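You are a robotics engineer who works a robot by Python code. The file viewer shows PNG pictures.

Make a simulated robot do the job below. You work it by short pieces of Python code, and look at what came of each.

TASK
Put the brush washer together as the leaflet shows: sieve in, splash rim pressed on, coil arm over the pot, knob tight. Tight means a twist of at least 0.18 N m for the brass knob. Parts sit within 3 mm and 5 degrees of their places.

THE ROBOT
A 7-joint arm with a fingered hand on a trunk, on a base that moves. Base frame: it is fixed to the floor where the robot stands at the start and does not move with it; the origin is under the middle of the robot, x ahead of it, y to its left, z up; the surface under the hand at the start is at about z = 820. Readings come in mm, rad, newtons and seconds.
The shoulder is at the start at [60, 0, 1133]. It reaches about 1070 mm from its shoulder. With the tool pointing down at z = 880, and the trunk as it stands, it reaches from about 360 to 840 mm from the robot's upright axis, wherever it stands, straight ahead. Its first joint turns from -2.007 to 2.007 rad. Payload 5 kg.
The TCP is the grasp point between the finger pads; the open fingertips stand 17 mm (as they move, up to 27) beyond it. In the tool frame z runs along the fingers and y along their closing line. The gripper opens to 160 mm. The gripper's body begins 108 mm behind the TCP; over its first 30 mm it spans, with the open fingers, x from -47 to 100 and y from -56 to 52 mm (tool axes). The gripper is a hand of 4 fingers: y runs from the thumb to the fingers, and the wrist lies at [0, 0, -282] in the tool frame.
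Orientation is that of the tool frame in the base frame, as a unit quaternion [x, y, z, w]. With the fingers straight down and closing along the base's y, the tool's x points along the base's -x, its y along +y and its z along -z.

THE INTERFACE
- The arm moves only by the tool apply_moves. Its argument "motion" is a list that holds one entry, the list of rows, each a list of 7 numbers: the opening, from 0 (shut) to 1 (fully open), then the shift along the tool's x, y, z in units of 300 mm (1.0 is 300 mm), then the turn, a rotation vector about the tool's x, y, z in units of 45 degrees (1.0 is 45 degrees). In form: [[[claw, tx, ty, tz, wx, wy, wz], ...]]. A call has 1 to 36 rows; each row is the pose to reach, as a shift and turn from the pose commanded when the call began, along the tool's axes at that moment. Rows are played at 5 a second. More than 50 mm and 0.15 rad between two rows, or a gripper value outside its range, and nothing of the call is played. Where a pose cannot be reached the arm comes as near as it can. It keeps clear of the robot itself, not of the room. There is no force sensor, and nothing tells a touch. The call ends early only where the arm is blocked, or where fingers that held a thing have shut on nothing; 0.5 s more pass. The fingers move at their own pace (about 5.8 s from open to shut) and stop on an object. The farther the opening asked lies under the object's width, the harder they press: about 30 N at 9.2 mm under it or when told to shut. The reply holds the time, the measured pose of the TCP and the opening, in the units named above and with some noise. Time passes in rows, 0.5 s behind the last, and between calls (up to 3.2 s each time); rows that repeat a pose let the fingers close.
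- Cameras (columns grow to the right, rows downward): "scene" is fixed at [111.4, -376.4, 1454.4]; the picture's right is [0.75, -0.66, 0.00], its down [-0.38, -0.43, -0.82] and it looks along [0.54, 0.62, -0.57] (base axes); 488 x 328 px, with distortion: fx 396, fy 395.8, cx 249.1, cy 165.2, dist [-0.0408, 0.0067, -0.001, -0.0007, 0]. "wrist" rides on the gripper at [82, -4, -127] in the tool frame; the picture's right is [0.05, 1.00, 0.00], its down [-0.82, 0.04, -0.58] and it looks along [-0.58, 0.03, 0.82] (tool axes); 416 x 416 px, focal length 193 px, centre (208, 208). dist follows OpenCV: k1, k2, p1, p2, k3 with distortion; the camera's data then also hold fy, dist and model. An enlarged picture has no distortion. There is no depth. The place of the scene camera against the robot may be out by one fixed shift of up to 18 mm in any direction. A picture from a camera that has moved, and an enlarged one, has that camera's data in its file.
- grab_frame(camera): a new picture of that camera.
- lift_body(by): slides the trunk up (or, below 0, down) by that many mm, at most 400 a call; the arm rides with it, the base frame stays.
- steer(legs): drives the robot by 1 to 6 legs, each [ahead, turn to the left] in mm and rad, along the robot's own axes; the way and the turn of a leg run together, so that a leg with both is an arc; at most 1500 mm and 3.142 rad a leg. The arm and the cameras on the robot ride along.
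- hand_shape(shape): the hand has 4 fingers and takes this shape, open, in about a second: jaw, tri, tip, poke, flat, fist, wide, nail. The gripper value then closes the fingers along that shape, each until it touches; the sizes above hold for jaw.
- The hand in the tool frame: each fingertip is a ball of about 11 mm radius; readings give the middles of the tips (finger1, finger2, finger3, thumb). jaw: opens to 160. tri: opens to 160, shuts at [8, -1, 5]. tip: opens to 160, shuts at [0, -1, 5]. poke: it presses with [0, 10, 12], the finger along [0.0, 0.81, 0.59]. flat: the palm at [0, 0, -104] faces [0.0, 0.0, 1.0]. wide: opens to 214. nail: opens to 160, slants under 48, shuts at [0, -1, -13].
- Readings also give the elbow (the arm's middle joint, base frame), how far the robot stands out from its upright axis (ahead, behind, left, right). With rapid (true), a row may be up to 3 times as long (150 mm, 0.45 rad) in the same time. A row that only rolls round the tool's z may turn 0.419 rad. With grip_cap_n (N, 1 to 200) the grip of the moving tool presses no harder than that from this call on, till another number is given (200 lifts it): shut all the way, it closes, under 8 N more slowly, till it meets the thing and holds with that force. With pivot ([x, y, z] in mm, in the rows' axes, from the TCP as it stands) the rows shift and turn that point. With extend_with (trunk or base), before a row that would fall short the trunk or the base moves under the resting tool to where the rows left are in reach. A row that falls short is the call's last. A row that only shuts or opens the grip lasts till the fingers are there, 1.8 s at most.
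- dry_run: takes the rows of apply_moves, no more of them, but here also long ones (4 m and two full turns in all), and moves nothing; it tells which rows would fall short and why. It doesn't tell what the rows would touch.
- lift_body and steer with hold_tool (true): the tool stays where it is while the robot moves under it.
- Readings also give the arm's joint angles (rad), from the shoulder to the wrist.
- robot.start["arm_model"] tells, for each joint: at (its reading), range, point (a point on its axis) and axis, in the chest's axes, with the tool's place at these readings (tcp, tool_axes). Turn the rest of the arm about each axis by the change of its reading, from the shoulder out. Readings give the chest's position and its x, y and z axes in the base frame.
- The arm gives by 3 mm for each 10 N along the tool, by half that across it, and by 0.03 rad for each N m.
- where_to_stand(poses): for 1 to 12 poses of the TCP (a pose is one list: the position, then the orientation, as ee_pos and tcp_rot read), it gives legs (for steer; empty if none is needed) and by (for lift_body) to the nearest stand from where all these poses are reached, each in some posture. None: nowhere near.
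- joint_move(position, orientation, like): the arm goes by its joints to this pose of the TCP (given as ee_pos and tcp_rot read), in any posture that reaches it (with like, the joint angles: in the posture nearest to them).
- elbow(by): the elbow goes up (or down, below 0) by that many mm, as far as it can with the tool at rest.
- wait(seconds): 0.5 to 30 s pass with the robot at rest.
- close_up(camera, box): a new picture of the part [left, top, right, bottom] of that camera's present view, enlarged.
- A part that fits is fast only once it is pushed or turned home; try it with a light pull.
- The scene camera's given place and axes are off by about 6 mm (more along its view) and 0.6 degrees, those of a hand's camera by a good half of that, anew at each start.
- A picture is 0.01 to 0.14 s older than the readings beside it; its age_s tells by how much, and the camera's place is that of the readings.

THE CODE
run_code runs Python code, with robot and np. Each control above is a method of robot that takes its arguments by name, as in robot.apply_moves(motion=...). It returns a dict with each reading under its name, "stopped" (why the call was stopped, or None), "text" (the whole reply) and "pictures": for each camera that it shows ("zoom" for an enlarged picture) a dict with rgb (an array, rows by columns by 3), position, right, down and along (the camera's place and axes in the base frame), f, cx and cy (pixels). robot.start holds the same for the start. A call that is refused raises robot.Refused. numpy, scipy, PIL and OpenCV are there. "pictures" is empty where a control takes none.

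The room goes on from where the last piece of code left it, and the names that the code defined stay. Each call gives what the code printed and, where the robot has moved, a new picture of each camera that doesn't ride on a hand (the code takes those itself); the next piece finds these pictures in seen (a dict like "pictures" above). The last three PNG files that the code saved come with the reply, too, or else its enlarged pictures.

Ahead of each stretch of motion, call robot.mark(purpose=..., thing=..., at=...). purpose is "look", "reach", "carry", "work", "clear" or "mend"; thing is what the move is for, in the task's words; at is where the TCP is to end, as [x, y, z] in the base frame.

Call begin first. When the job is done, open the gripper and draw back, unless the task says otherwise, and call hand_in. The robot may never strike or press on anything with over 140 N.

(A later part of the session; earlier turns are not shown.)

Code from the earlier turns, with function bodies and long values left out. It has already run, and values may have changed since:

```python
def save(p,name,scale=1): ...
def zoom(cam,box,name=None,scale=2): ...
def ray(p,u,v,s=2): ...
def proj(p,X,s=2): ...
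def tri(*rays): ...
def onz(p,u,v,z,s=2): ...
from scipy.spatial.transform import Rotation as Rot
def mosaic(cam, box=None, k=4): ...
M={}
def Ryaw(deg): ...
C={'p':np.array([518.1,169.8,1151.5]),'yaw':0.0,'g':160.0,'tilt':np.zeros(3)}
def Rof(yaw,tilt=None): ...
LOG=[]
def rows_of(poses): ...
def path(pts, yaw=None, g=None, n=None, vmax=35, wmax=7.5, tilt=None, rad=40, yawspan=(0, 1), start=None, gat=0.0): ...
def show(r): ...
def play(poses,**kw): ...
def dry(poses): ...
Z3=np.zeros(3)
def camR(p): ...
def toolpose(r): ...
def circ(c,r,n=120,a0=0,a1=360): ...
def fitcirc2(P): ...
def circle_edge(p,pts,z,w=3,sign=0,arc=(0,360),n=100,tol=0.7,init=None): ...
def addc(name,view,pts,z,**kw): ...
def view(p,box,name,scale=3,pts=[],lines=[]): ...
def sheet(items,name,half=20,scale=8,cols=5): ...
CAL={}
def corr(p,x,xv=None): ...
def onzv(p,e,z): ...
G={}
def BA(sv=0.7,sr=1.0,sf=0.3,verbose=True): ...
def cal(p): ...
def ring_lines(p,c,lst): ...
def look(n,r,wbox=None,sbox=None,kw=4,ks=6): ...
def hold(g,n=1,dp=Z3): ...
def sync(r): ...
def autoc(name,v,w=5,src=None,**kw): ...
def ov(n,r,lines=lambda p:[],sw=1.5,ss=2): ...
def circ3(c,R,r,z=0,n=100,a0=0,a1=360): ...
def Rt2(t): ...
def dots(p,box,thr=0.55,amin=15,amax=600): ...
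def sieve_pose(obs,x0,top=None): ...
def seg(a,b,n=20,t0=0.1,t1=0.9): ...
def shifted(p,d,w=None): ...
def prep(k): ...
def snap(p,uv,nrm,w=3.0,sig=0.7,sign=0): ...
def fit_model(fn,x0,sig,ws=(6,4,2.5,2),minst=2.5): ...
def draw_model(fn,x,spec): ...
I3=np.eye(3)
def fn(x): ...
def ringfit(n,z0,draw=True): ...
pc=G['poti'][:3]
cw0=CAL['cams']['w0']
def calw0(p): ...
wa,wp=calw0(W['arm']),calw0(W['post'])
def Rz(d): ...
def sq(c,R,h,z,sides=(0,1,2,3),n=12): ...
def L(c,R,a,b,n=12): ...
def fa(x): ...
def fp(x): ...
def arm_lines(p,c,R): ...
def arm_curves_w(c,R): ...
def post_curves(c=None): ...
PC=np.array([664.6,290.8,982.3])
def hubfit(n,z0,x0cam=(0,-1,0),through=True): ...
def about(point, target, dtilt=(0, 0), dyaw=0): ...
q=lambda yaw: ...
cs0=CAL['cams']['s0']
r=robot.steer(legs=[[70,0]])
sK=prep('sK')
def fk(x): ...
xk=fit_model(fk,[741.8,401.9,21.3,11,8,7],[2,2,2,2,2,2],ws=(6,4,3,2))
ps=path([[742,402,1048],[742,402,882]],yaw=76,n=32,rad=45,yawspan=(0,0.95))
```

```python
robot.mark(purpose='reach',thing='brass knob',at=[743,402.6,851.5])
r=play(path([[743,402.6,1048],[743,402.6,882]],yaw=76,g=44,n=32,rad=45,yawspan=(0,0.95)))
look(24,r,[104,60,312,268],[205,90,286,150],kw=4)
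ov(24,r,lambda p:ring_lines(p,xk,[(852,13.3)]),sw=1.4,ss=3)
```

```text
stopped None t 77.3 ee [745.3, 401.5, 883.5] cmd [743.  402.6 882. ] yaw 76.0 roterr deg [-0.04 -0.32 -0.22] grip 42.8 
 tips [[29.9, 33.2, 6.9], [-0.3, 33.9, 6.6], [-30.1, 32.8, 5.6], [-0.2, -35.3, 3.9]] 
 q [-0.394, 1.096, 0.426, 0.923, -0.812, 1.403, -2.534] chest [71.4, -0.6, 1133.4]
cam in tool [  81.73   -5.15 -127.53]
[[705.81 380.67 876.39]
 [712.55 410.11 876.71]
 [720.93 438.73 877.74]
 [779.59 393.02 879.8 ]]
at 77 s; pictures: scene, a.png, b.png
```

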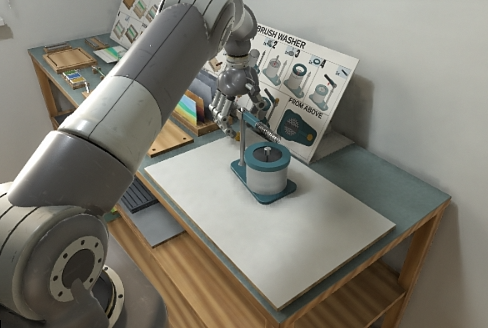

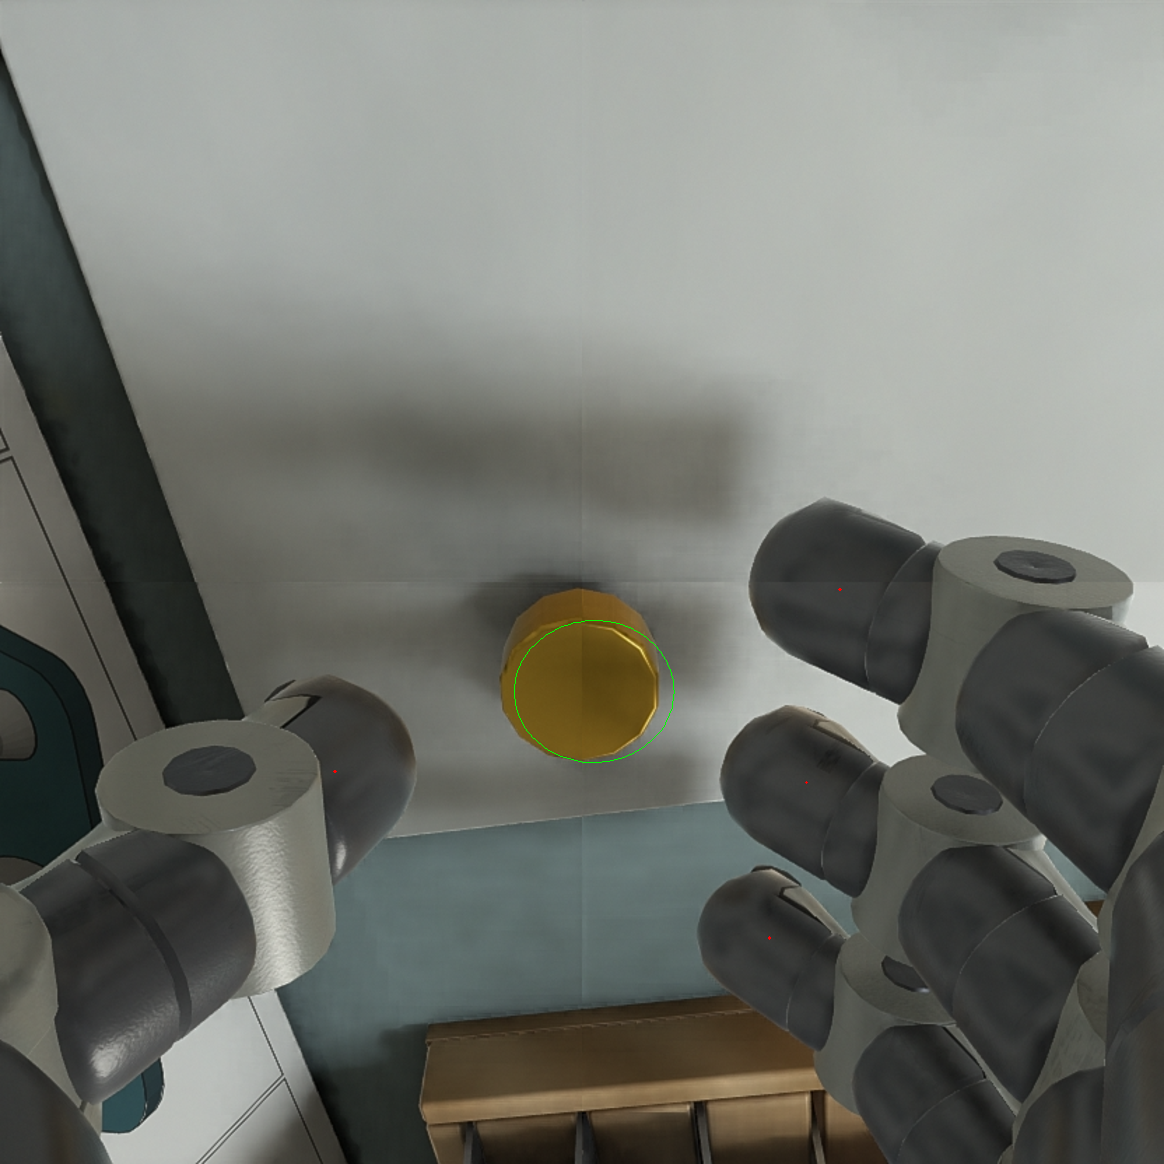

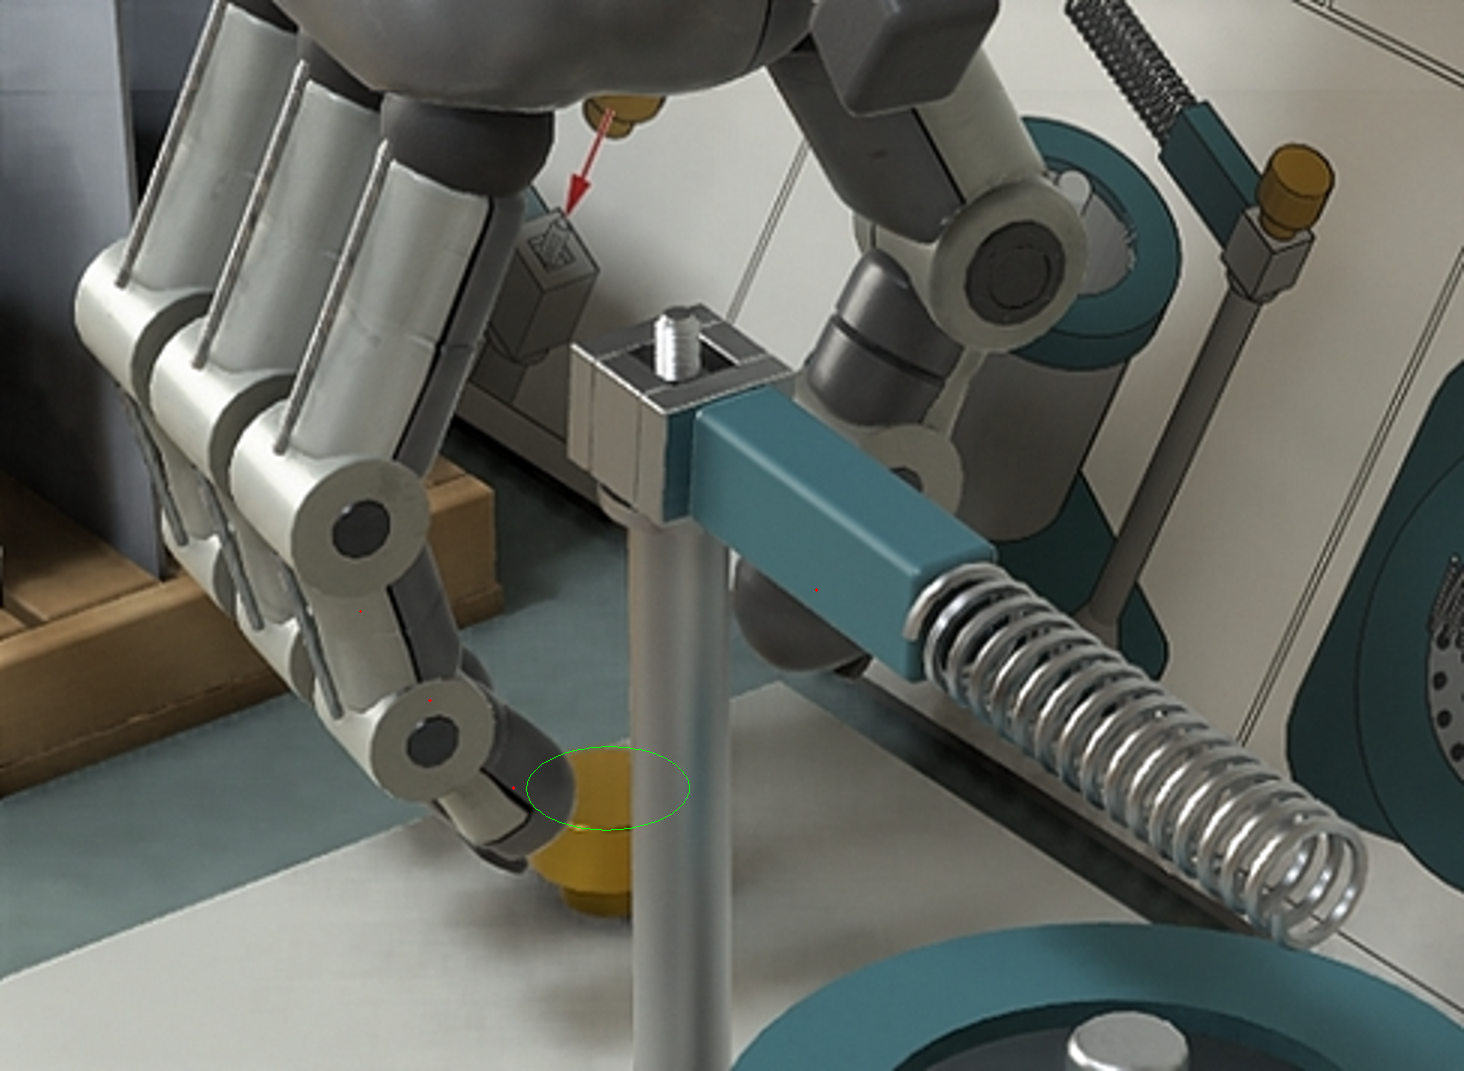

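```python
ks=[k for k in M if k[0]=='w' and k[1:].isdigit()]
ps_,Rs_=[],[]
for k in ks:
    Rt,pt=toolpose(M[k]['r']); ps_.append(Rt.T@(M[k]['position']-pt)); Rs_.append(Rt.T@camR(M[k]))
cam_p=np.mean(ps_,0); cam_R=Rot.from_matrix(Rs_).mean().as_matrix(); print(cam_p,np.std(ps_,0))
def camat(k,R,p):
    prep(k); q=dict(M[k]); Rc=R@cam_R; q.update(position=p+R@cam_p,right=Rc[:,0],down=Rc[:,1],along=Rc[:,2]); return corr(q,CAL['w'])
t4=camat('w4',Ryaw(-90),np.array([685.5,58.3,903.6])); print('sieve check',Ryaw(-90).T@(onz(t4,602.5/1.5,601/1.5,907.9,1)-[685.5,58.3,903.6]))
for zt in(882,883):
    t=camat('w24',Ryaw(76),np.array([743,402.6,zt]))
    e,c,rr=circle_edge(t,[(501/1.4,690/1.4),(658/1.4,690/1.4),(580/1.4,760/1.4)],851.6,w=3,arc=(-10,160))
    print(c,rr,Ryaw(76).T@(np.r_[c,851.6]-[743,402.6,zt]))
    print(onz(t,560/1.4,818.5/1.4,831.85,1),'edge y',np.interp(743,[G['b_nl'][0],G['b_fl'][0]],[G['b_nl'][1],G['b_fl'][1]]),onz(t,190/1.4,565/1.4,831.85,1))
view(M['w24'],(330,400,500,570),'a.png',6,pts=[e])
```

```text
[  81.12   -4.32 -127.55] [0.96 0.78 1.1 ]
sieve check [ 0.2 -1.4 -4.3]
[742.4  403.49] 12.704496732493418 [-0.72  0.8  30.4 ]
[753.52 440.73 831.85] edge y 441.86238739348994 [805.34 376.26 831.85]
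[742.51 404.02] 12.784642743278598 [-1.26  0.82 31.4 ]
[753.67 441.4  831.85] edge y 441.86238739348994 [805.79 376.58 831.85]
at 77 s; pictures: a.png
```

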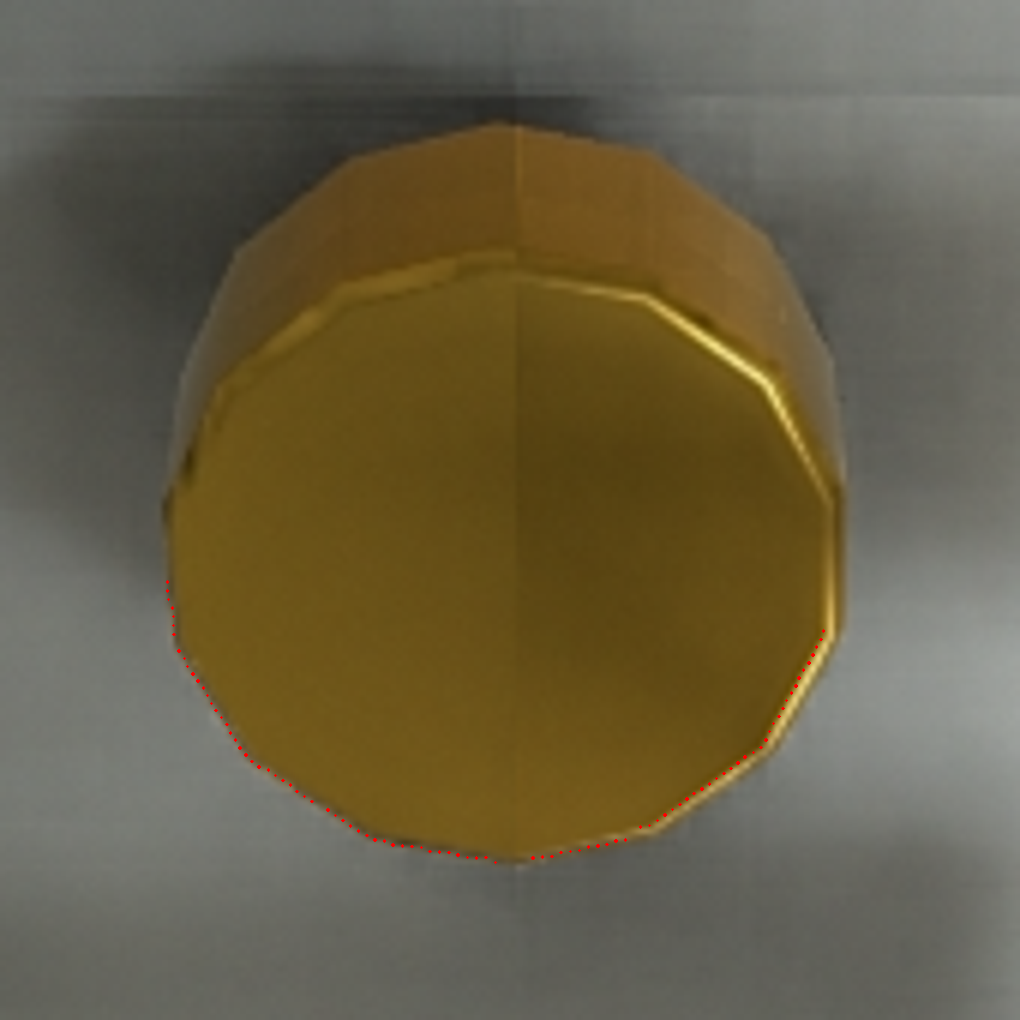

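```python
p=np.array([742.5,403.3,851.0])
r=play(path([p],g=36,n=6)+[(p,76,0,Z3)]*3,grip_cap_n=7)
look(25,r,[160,130,260,240],[205,100,286,154],kw=6)
ov(25,r,lambda p:ring_lines(p,xk,[(852,13.3)]),sw=1.8,ss=3)
```

```text
stopped None t 81.5 ee [745.0, 404.2, 852.5] cmd [742.5 403.3 851. ] yaw 76.0 roterr deg [-0.04 -0.32 -0.22] grip 14.1 
 tips [[29.6, 2.7, 5.3], [0.1, 23.0, 7.6], [-30.1, 6.9, 4.6], [-0.5, -23.2, 3.0]] 
 q [-0.396, 1.138, 0.424, 0.929, -0.806, 1.349, -2.506] chest [71.3, -0.6, 1133.4]
cam in tool [  82.9    -4.61 -126.03]
[[735.14 376.17 847.16]
 [722.72 409.75 844.77]
 [745.73 435.07 847.88]
 [767.63 398.98 849.63]]
at 82 s; pictures: scene, a.png, b.png
```

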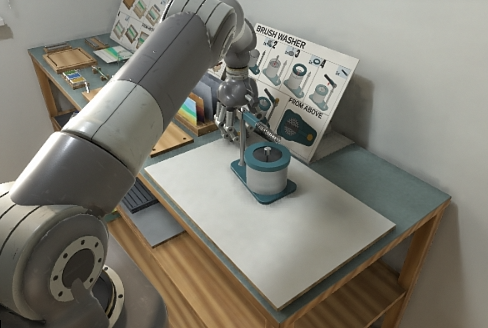

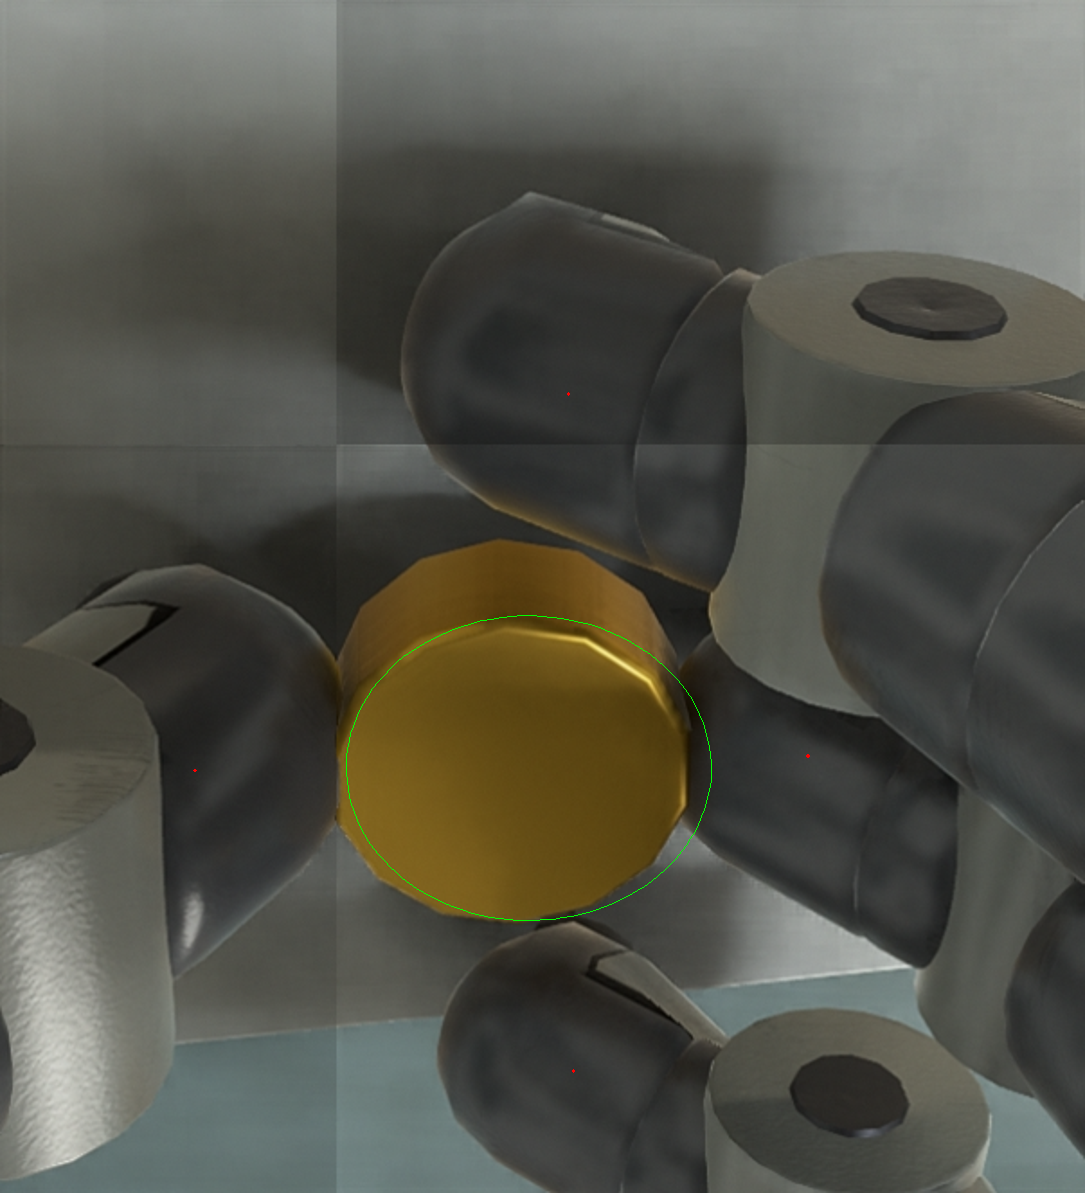

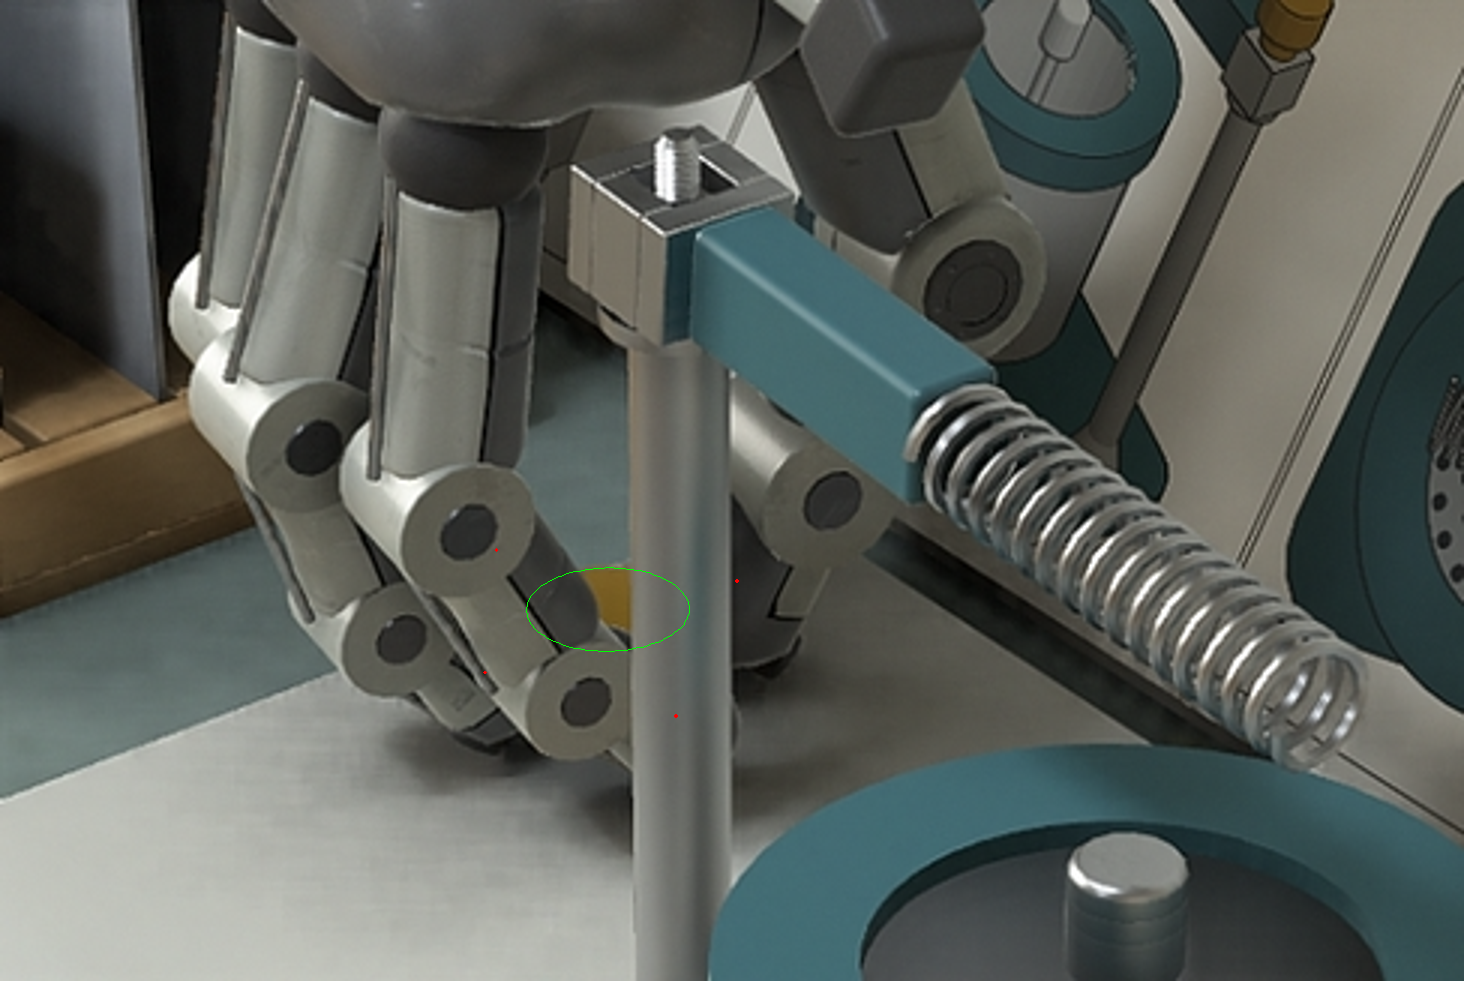

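```python
robot.mark(purpose='carry',thing='brass knob',at=[664.6,290.8,1028])
r=play(path([[742.5,403.3,870]],n=4))
look(26,r,[160,130,260,240],[205,100,286,154],kw=6)
ov(26,r,sw=1.8,ss=2)
```

```text
stopped None t 82.6 ee [745.6, 401.9, 872.2] cmd [742.5 403.3 870. ] yaw 76.0 roterr deg [-0.04 -0.32 -0.22] grip 14.1 
 tips [[30.5, 2.1, 4.9], [-0.2, 21.9, 7.6], [-30.1, 6.9, 4.6], [-0.5, -23.2, 3.0]] 
 q [-0.396, 1.112, 0.424, 0.927, -0.808, 1.381, -2.524] chest [71.4, -0.5, 1133.3]
cam in tool [  81.64   -4.29 -125.14]
[[736.1  372.85 867.27]
 [724.46 407.47 864.48]
 [746.33 432.77 867.58]
 [768.23 396.68 869.33]]
at 83 s; pictures: scene, a.png, b.png
```

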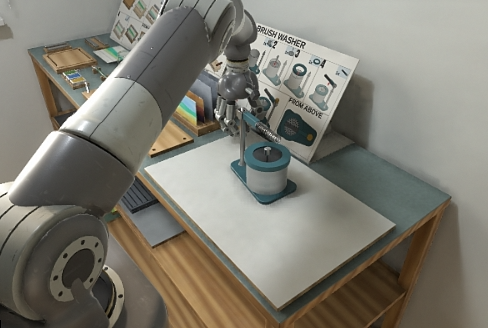

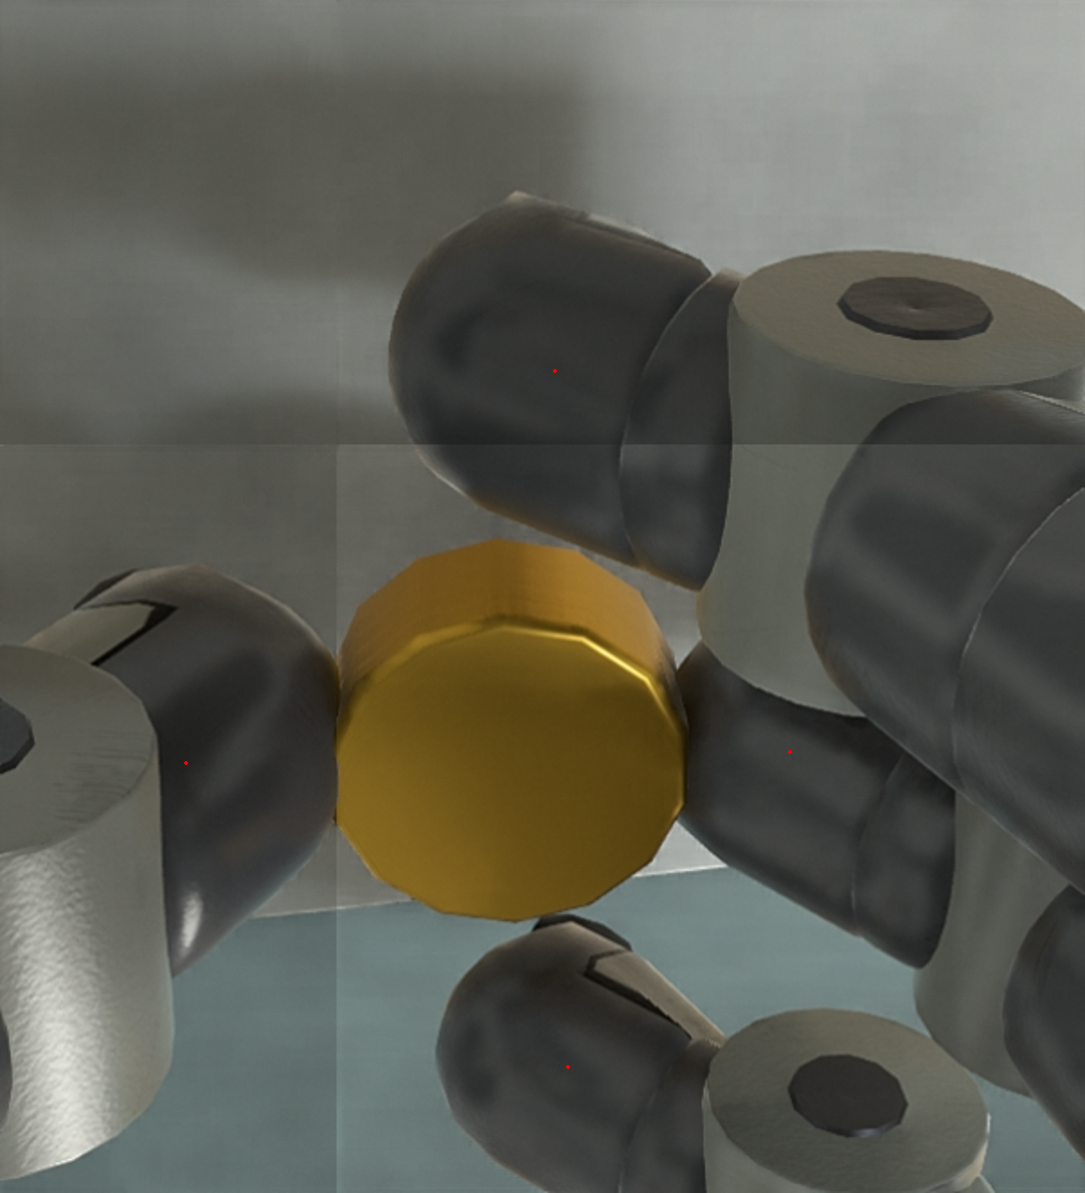

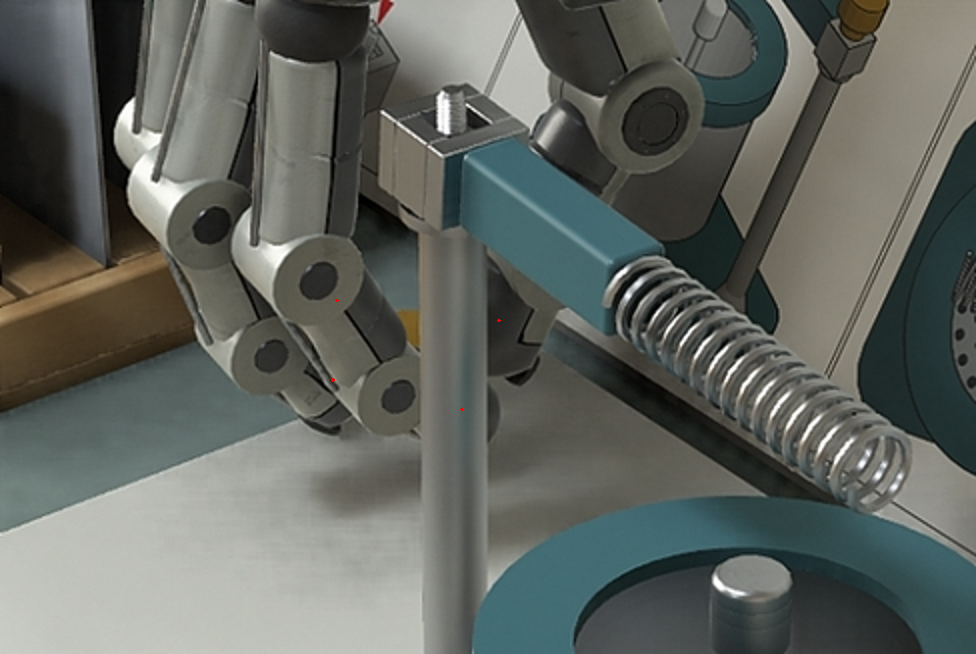

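```python
def gon(c,R,r,z,ph,a0,a1,n=6):
    o=[]
    for i in range(14):
        a=ph[0]+i*360/14; mid=(a+180/14-a0)%360
        if mid<a1-a0:
            a+=ph[1]; b=a+360/14
            o.append(seg(np.array([r*np.cos(np.radians(a)),r*np.sin(np.radians(a)),z])@R.T+c,np.array([r*np.cos(np.radians(b)),r*np.sin(np.radians(b)),z])@R.T+c,n))
    return o
t24=camat('w24',Ryaw(76),np.array([743,402.6,883]))
v=onz(t24,330+516/6,400+862/6,851.6,1); print(v); ph0=np.degrees(np.arctan2(v[1]-403.4,v[0]-742.1)); print(ph0)
def f24(x):
    c=np.array([x[0],x[1],852.0]); return [('w24',t24,s) for s in gon(c,I3,x[3],-0.5,(ph0,x[2]),-20,172)+gon(c,I3,x[3],-x[4],(ph0,x[2]),190,322)]
x24=fit_model(f24,[742.1,403.4,0,13.4,11.5],[2,2,10,1,2],ws=(4,3,2))
t26=camat('w26',Ryaw(76),np.array([0,0,0.]))
def f26(x):
    c=x[:3]; R=Rt2(x[3:5]); return [('w26',t26,s) for s in gon(c,R,x24[3],-0.5,(ph0,x[5]),0,152)+gon(c,R,x24[3],-x24[4],(ph0,x[5]),185,327)]
x26=fit_model(f26,[0,0,0,0,0,x24[2]],[2,2,1,6,6,10],ws=(8,6,4,3,2))
draw_model(f24,x24,[('w24','a.png',(330,400,500,570),5)]); draw_model(f26,x26,[('w26','b.png',(150,270,420,540),4)])
print(Ryaw(76).T@x26[:3],Ryaw(76).T@np.r_[x26[3:5],0])
```

```text
[744.31 416.91 851.6 ]
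80.71931460266306
x [742.1  403.64   0.04  13.5   11.79] 
sd [0.06 0.14 1.42 0.08 0.53] 
 [(6, 0.4), (6, -1.3), (6, -1.6), (6, 0.0), (6, -0.2), (6, 0.1), (6, 0.0), (6, 0.5), (6, 0.4), (6, 0.1), (6, 0.0), (6, -0.1), (6, -0.1)]
x [-0.58 -0.33  0.86  1.62 -2.07  0.8 ] 
sd [0.16 0.17 0.24 1.28 1.18 1.02] 
 [(6, 0.0), (6, 0.0), (6, -0.2), (6, -0.5), (6, 0.2), (6, 0.2), (6, 0.2), (6, 0.2), (6, -0.1), (6, -0.3), (6, 0.3), (6, 0.3)]
[ 0.46  0.48 -0.86] [ 1.62 -2.08  0.  ]
at 83 s; pictures: a.png, b.png
```

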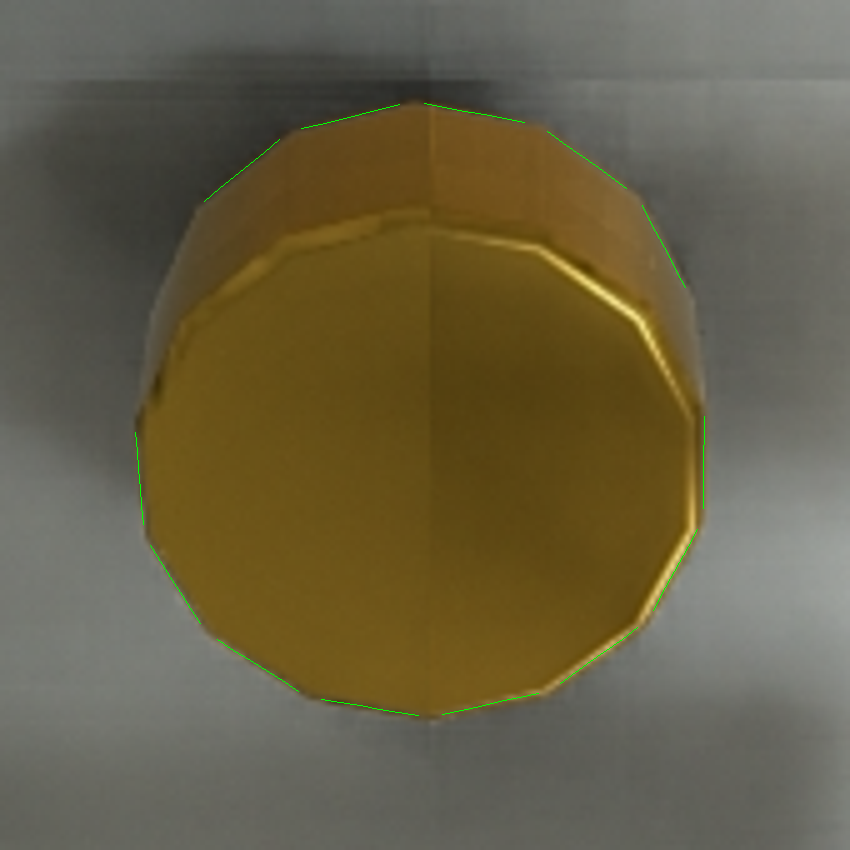

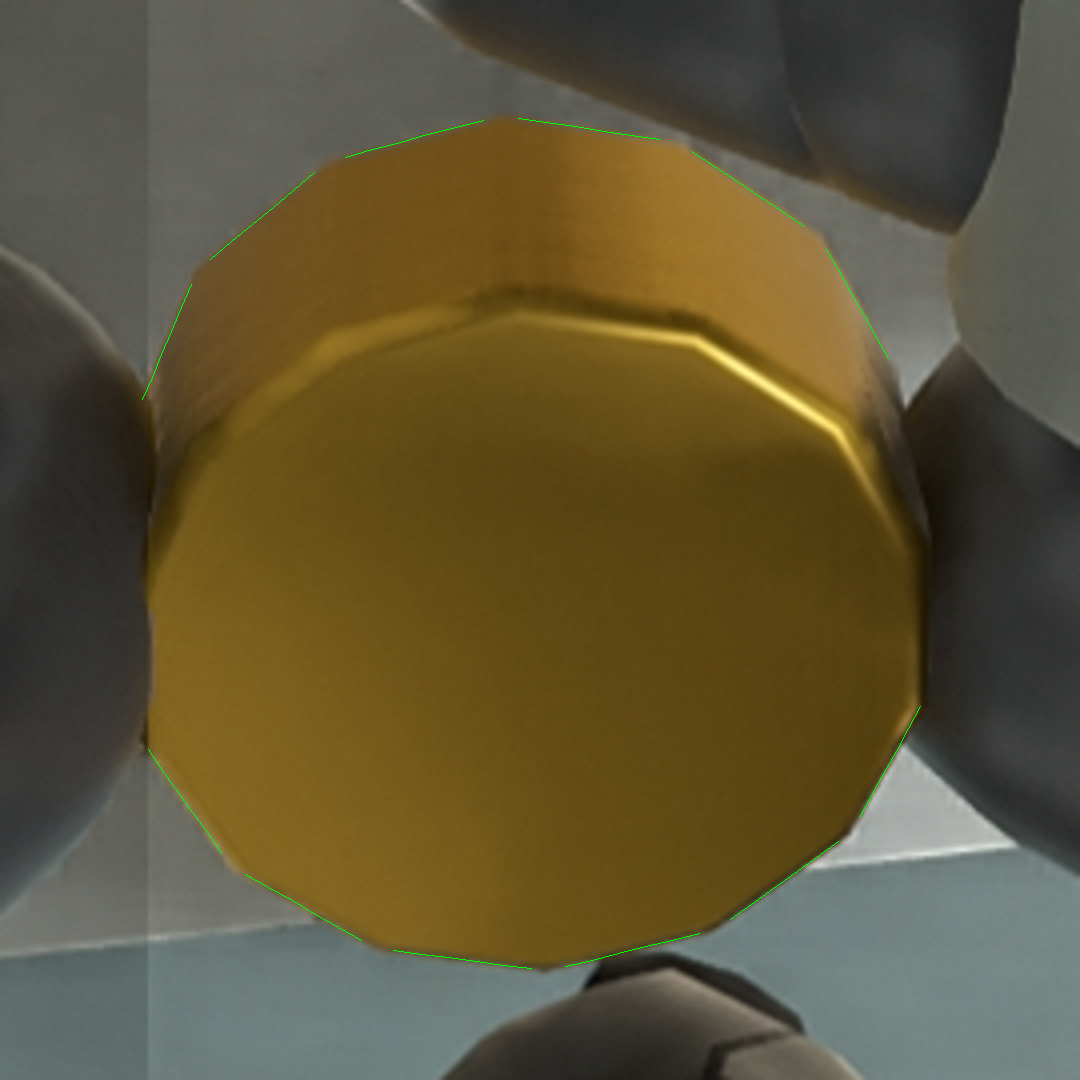

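```python
ps=path([[742.5,403.3,1054],[663.8,291.2,1054],[663.8,291.2,1032]],yaw=90,n=18,rad=40,yawspan=(0.4,0.95))
dry(ps)
r=play(ps); print(r['text'])
look(27,r,[140,40,280,270],[205,85,286,139],kw=6)
ov(27,r,lambda p:[proj(p,s,1) for s in post_curves()]+ring_lines(p,pc,[(926.6,55),(926.6,35)]),sw=1.3,ss=3)
```

```text
every row is in reach
fingertips at the last pose, as now bent (base frame): [[663.0, 262.0, 1027.0], [643.0, 292.0, 1025.0], [658.0, 322.0, 1027.0], [688.0, 292.0, 1029.0]]
stopped None t 86.4 ee [664.9, 292.2, 1032.1] cmd [ 663.8  291.2 1032. ] yaw 90.0 roterr deg [-0.16  0.   -0.32] grip 14.1 
 tips [[30.5, 2.1, 4.9], [-0.2, 21.9, 7.6], [-30.1, 6.9, 4.6], [-0.5, -23.2, 3.0]] 
 q [-0.131, 0.604, 0.543, 1.456, -0.717, 1.389, -2.81] chest [71.4, -0.6, 1133.4]
time: 86.4
ee_pos: [664.9, 292.2, 1032.1]
tcp_rot: [-0.705, 0.709, -0.001, -0.001]
grip_width: 14.1
shape: jaw
fingertips: [[30.5, 2.1, 4.9], [-0.2, 21.9, 7.6], [-30.1, 6.9, 4.6], [-0.5, -23.2, 3.0]]
joint angles: [-0.131, 0.604, 0.543, 1.456, -0.717, 1.389, -2.81]
elbow: [374.3, 53.2, 1429.3]
joints allow a turn about the tool's z of: [6.283, -0.349]
trunk travel left (down, up): [-742.0, 248.0]
robot x, y, heading: [70.2, 3.0, -0.0]
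stands out: [673.0, 302.0, 355.0, 345.0]
chest position: [71.4, -0.6, 1133.4]
chest axes: [[1.0, -0.0002, -0.0001], [0.0002, 1.0, -0.0002], [0.0001, 0.0002, 1.0]]
cam in tool [  84.24   -4.58 -127.66]
[[ 662.63  261.7  1027.29]
 [ 643.    292.5  1024.5 ]
 [ 658.17  322.33 1027.41]
 [ 688.1   292.56 1029.1 ]]
at 86 s; pictures: scene, a.png, b.png
```

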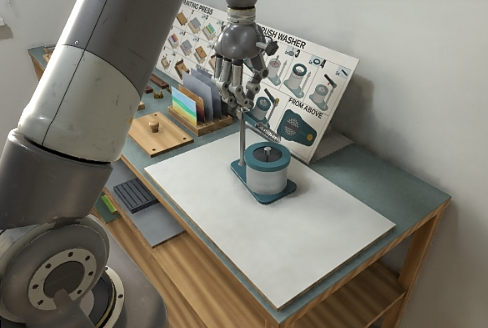

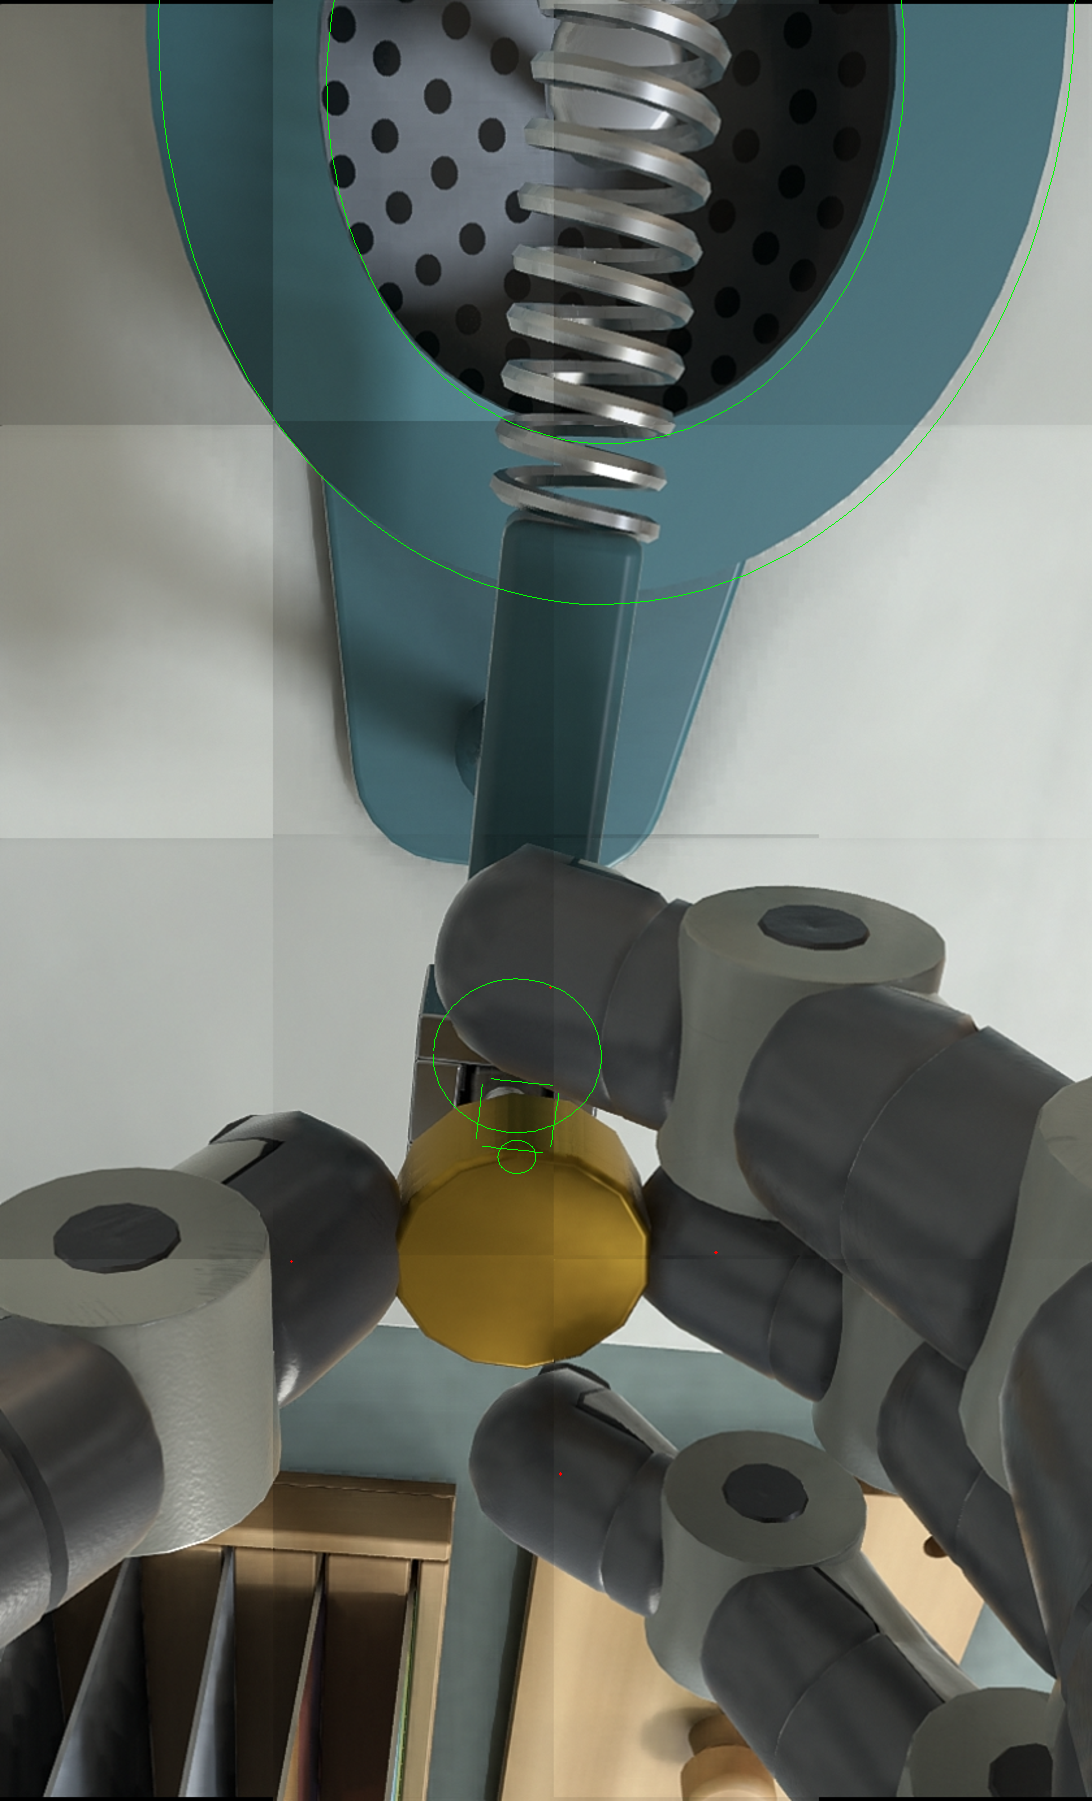

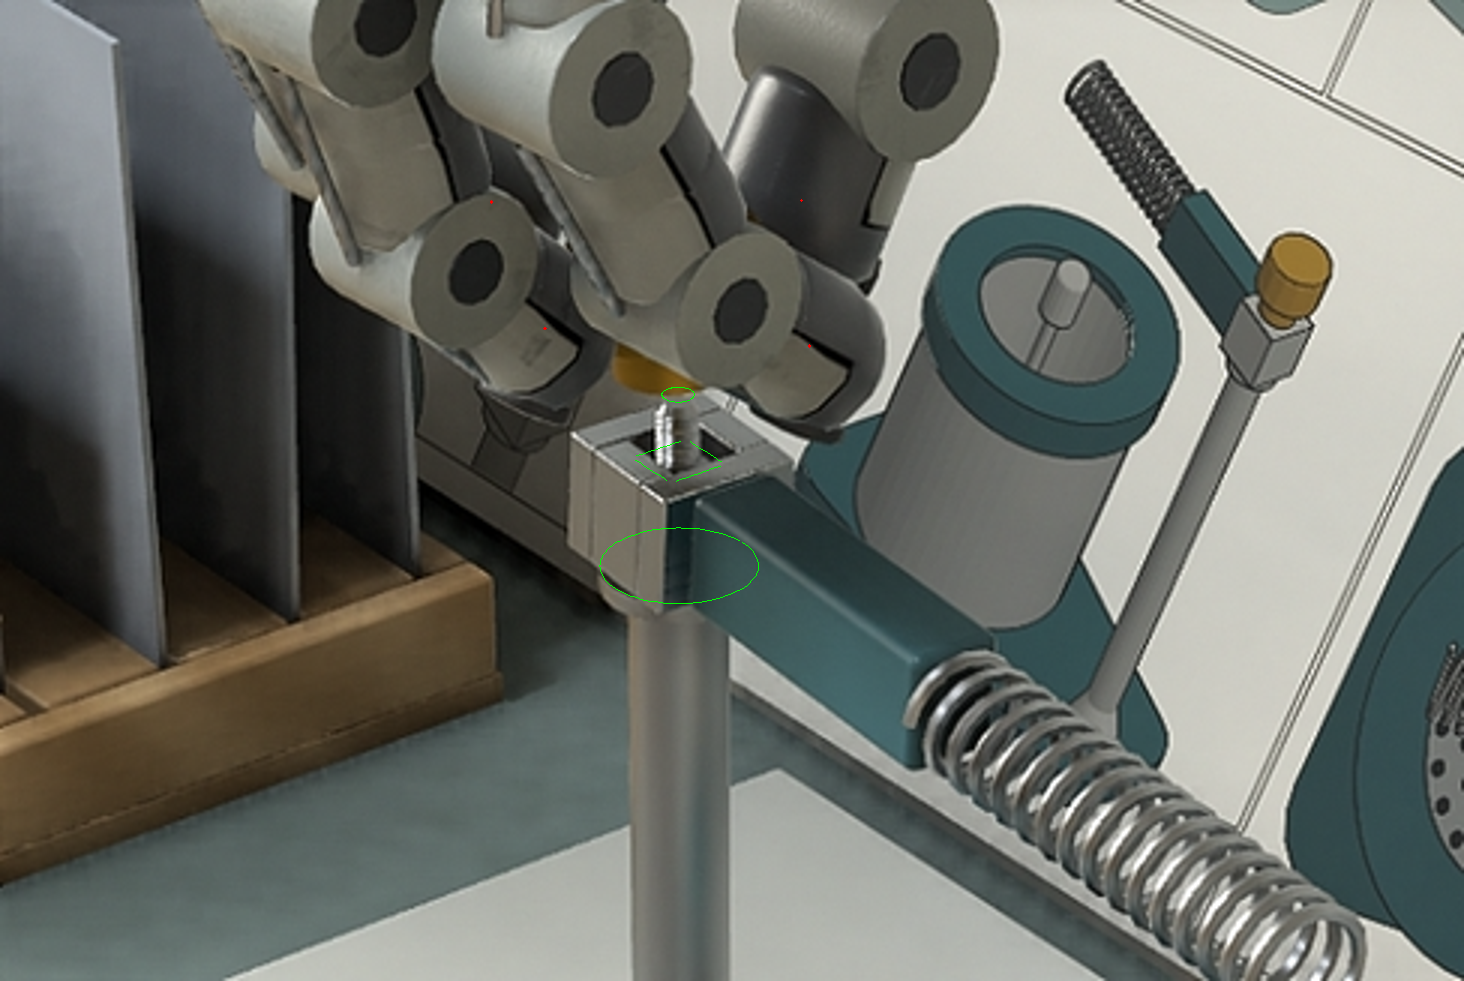

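```python
pw,psn=prep('w27'),prep('s27')
def f27(x):
    c=PC+x[:3]; R=Rt2(x[3:5])@Rz(14); w=shifted(pw,x[6:9],x[9:12])
    cur=gon(c,R,x24[3],-0.5,(ph0,x[5]),0,152)+gon(c,R,x24[3],-x24[4],(ph0,x[5]),185,327)
    cur+=[circ3(pc,I3,55.05,4.3,30,15,55),circ3(pc,I3,55.05,4.3,30,112,165),circ3(pc,I3,35,4.3,20,25,70),circ3(pc,I3,35,4.3,20,110,160),seg(G['b_nl'],G['b_fl'],20,0.42,0.52),circ3(PC,I3,3,16,12,235,305)]
    o=[('w27',w,s) for s in cur]
    o+=[('s27',psn,circ3(c,Rt2(x[3:5]),x[12],-20.1,25,145,255))]
    return o
x27=fit_model(f27,[-1.2,0.8,51,1.5,-2,0.8,-1.2,2.2,0,0,0,0,7.6],[2,2,1.5,2,2,3,1.5,1.5,1.5,1.5,1.5,1.5,0.4],ws=(8,6,4,2.5,2))
draw_model(f27,x27,[('w27','a.png',(250,730,620,1100),3.5),('s27','b.png',(170,90,290,210),8)])
R=Rt2(x27[3:5]); print('bottom',x27[:3]-20.1*R[:,2])
```

```text
x [-1.74 -0.08 50.34  1.12 -1.69  0.35 -1.35  1.86 -0.99 -0.44  0.01  0.37
  7.65] 
sd [0.26 0.17 0.23 1.   0.96 0.92 0.34 0.15 0.24 0.7  1.4  1.44 0.29] 
 [(6, -0.1), (6, -0.0), (6, -0.0), (6, -0.3), (6, 0.0), (6, -0.1), (6, 0.1), (6, 0.1), (6, -0.2), (6, -0.2), (6, 0.1), (6, 0.3), (30, -0.1), (29, -0.1), (20, -0.9), (20, -0.0), (17, -0.1), (12, -1.4), (25, -0.0)]
bottom [-1.15  0.32 30.25]
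at 86 s; pictures: a.png, b.png
```

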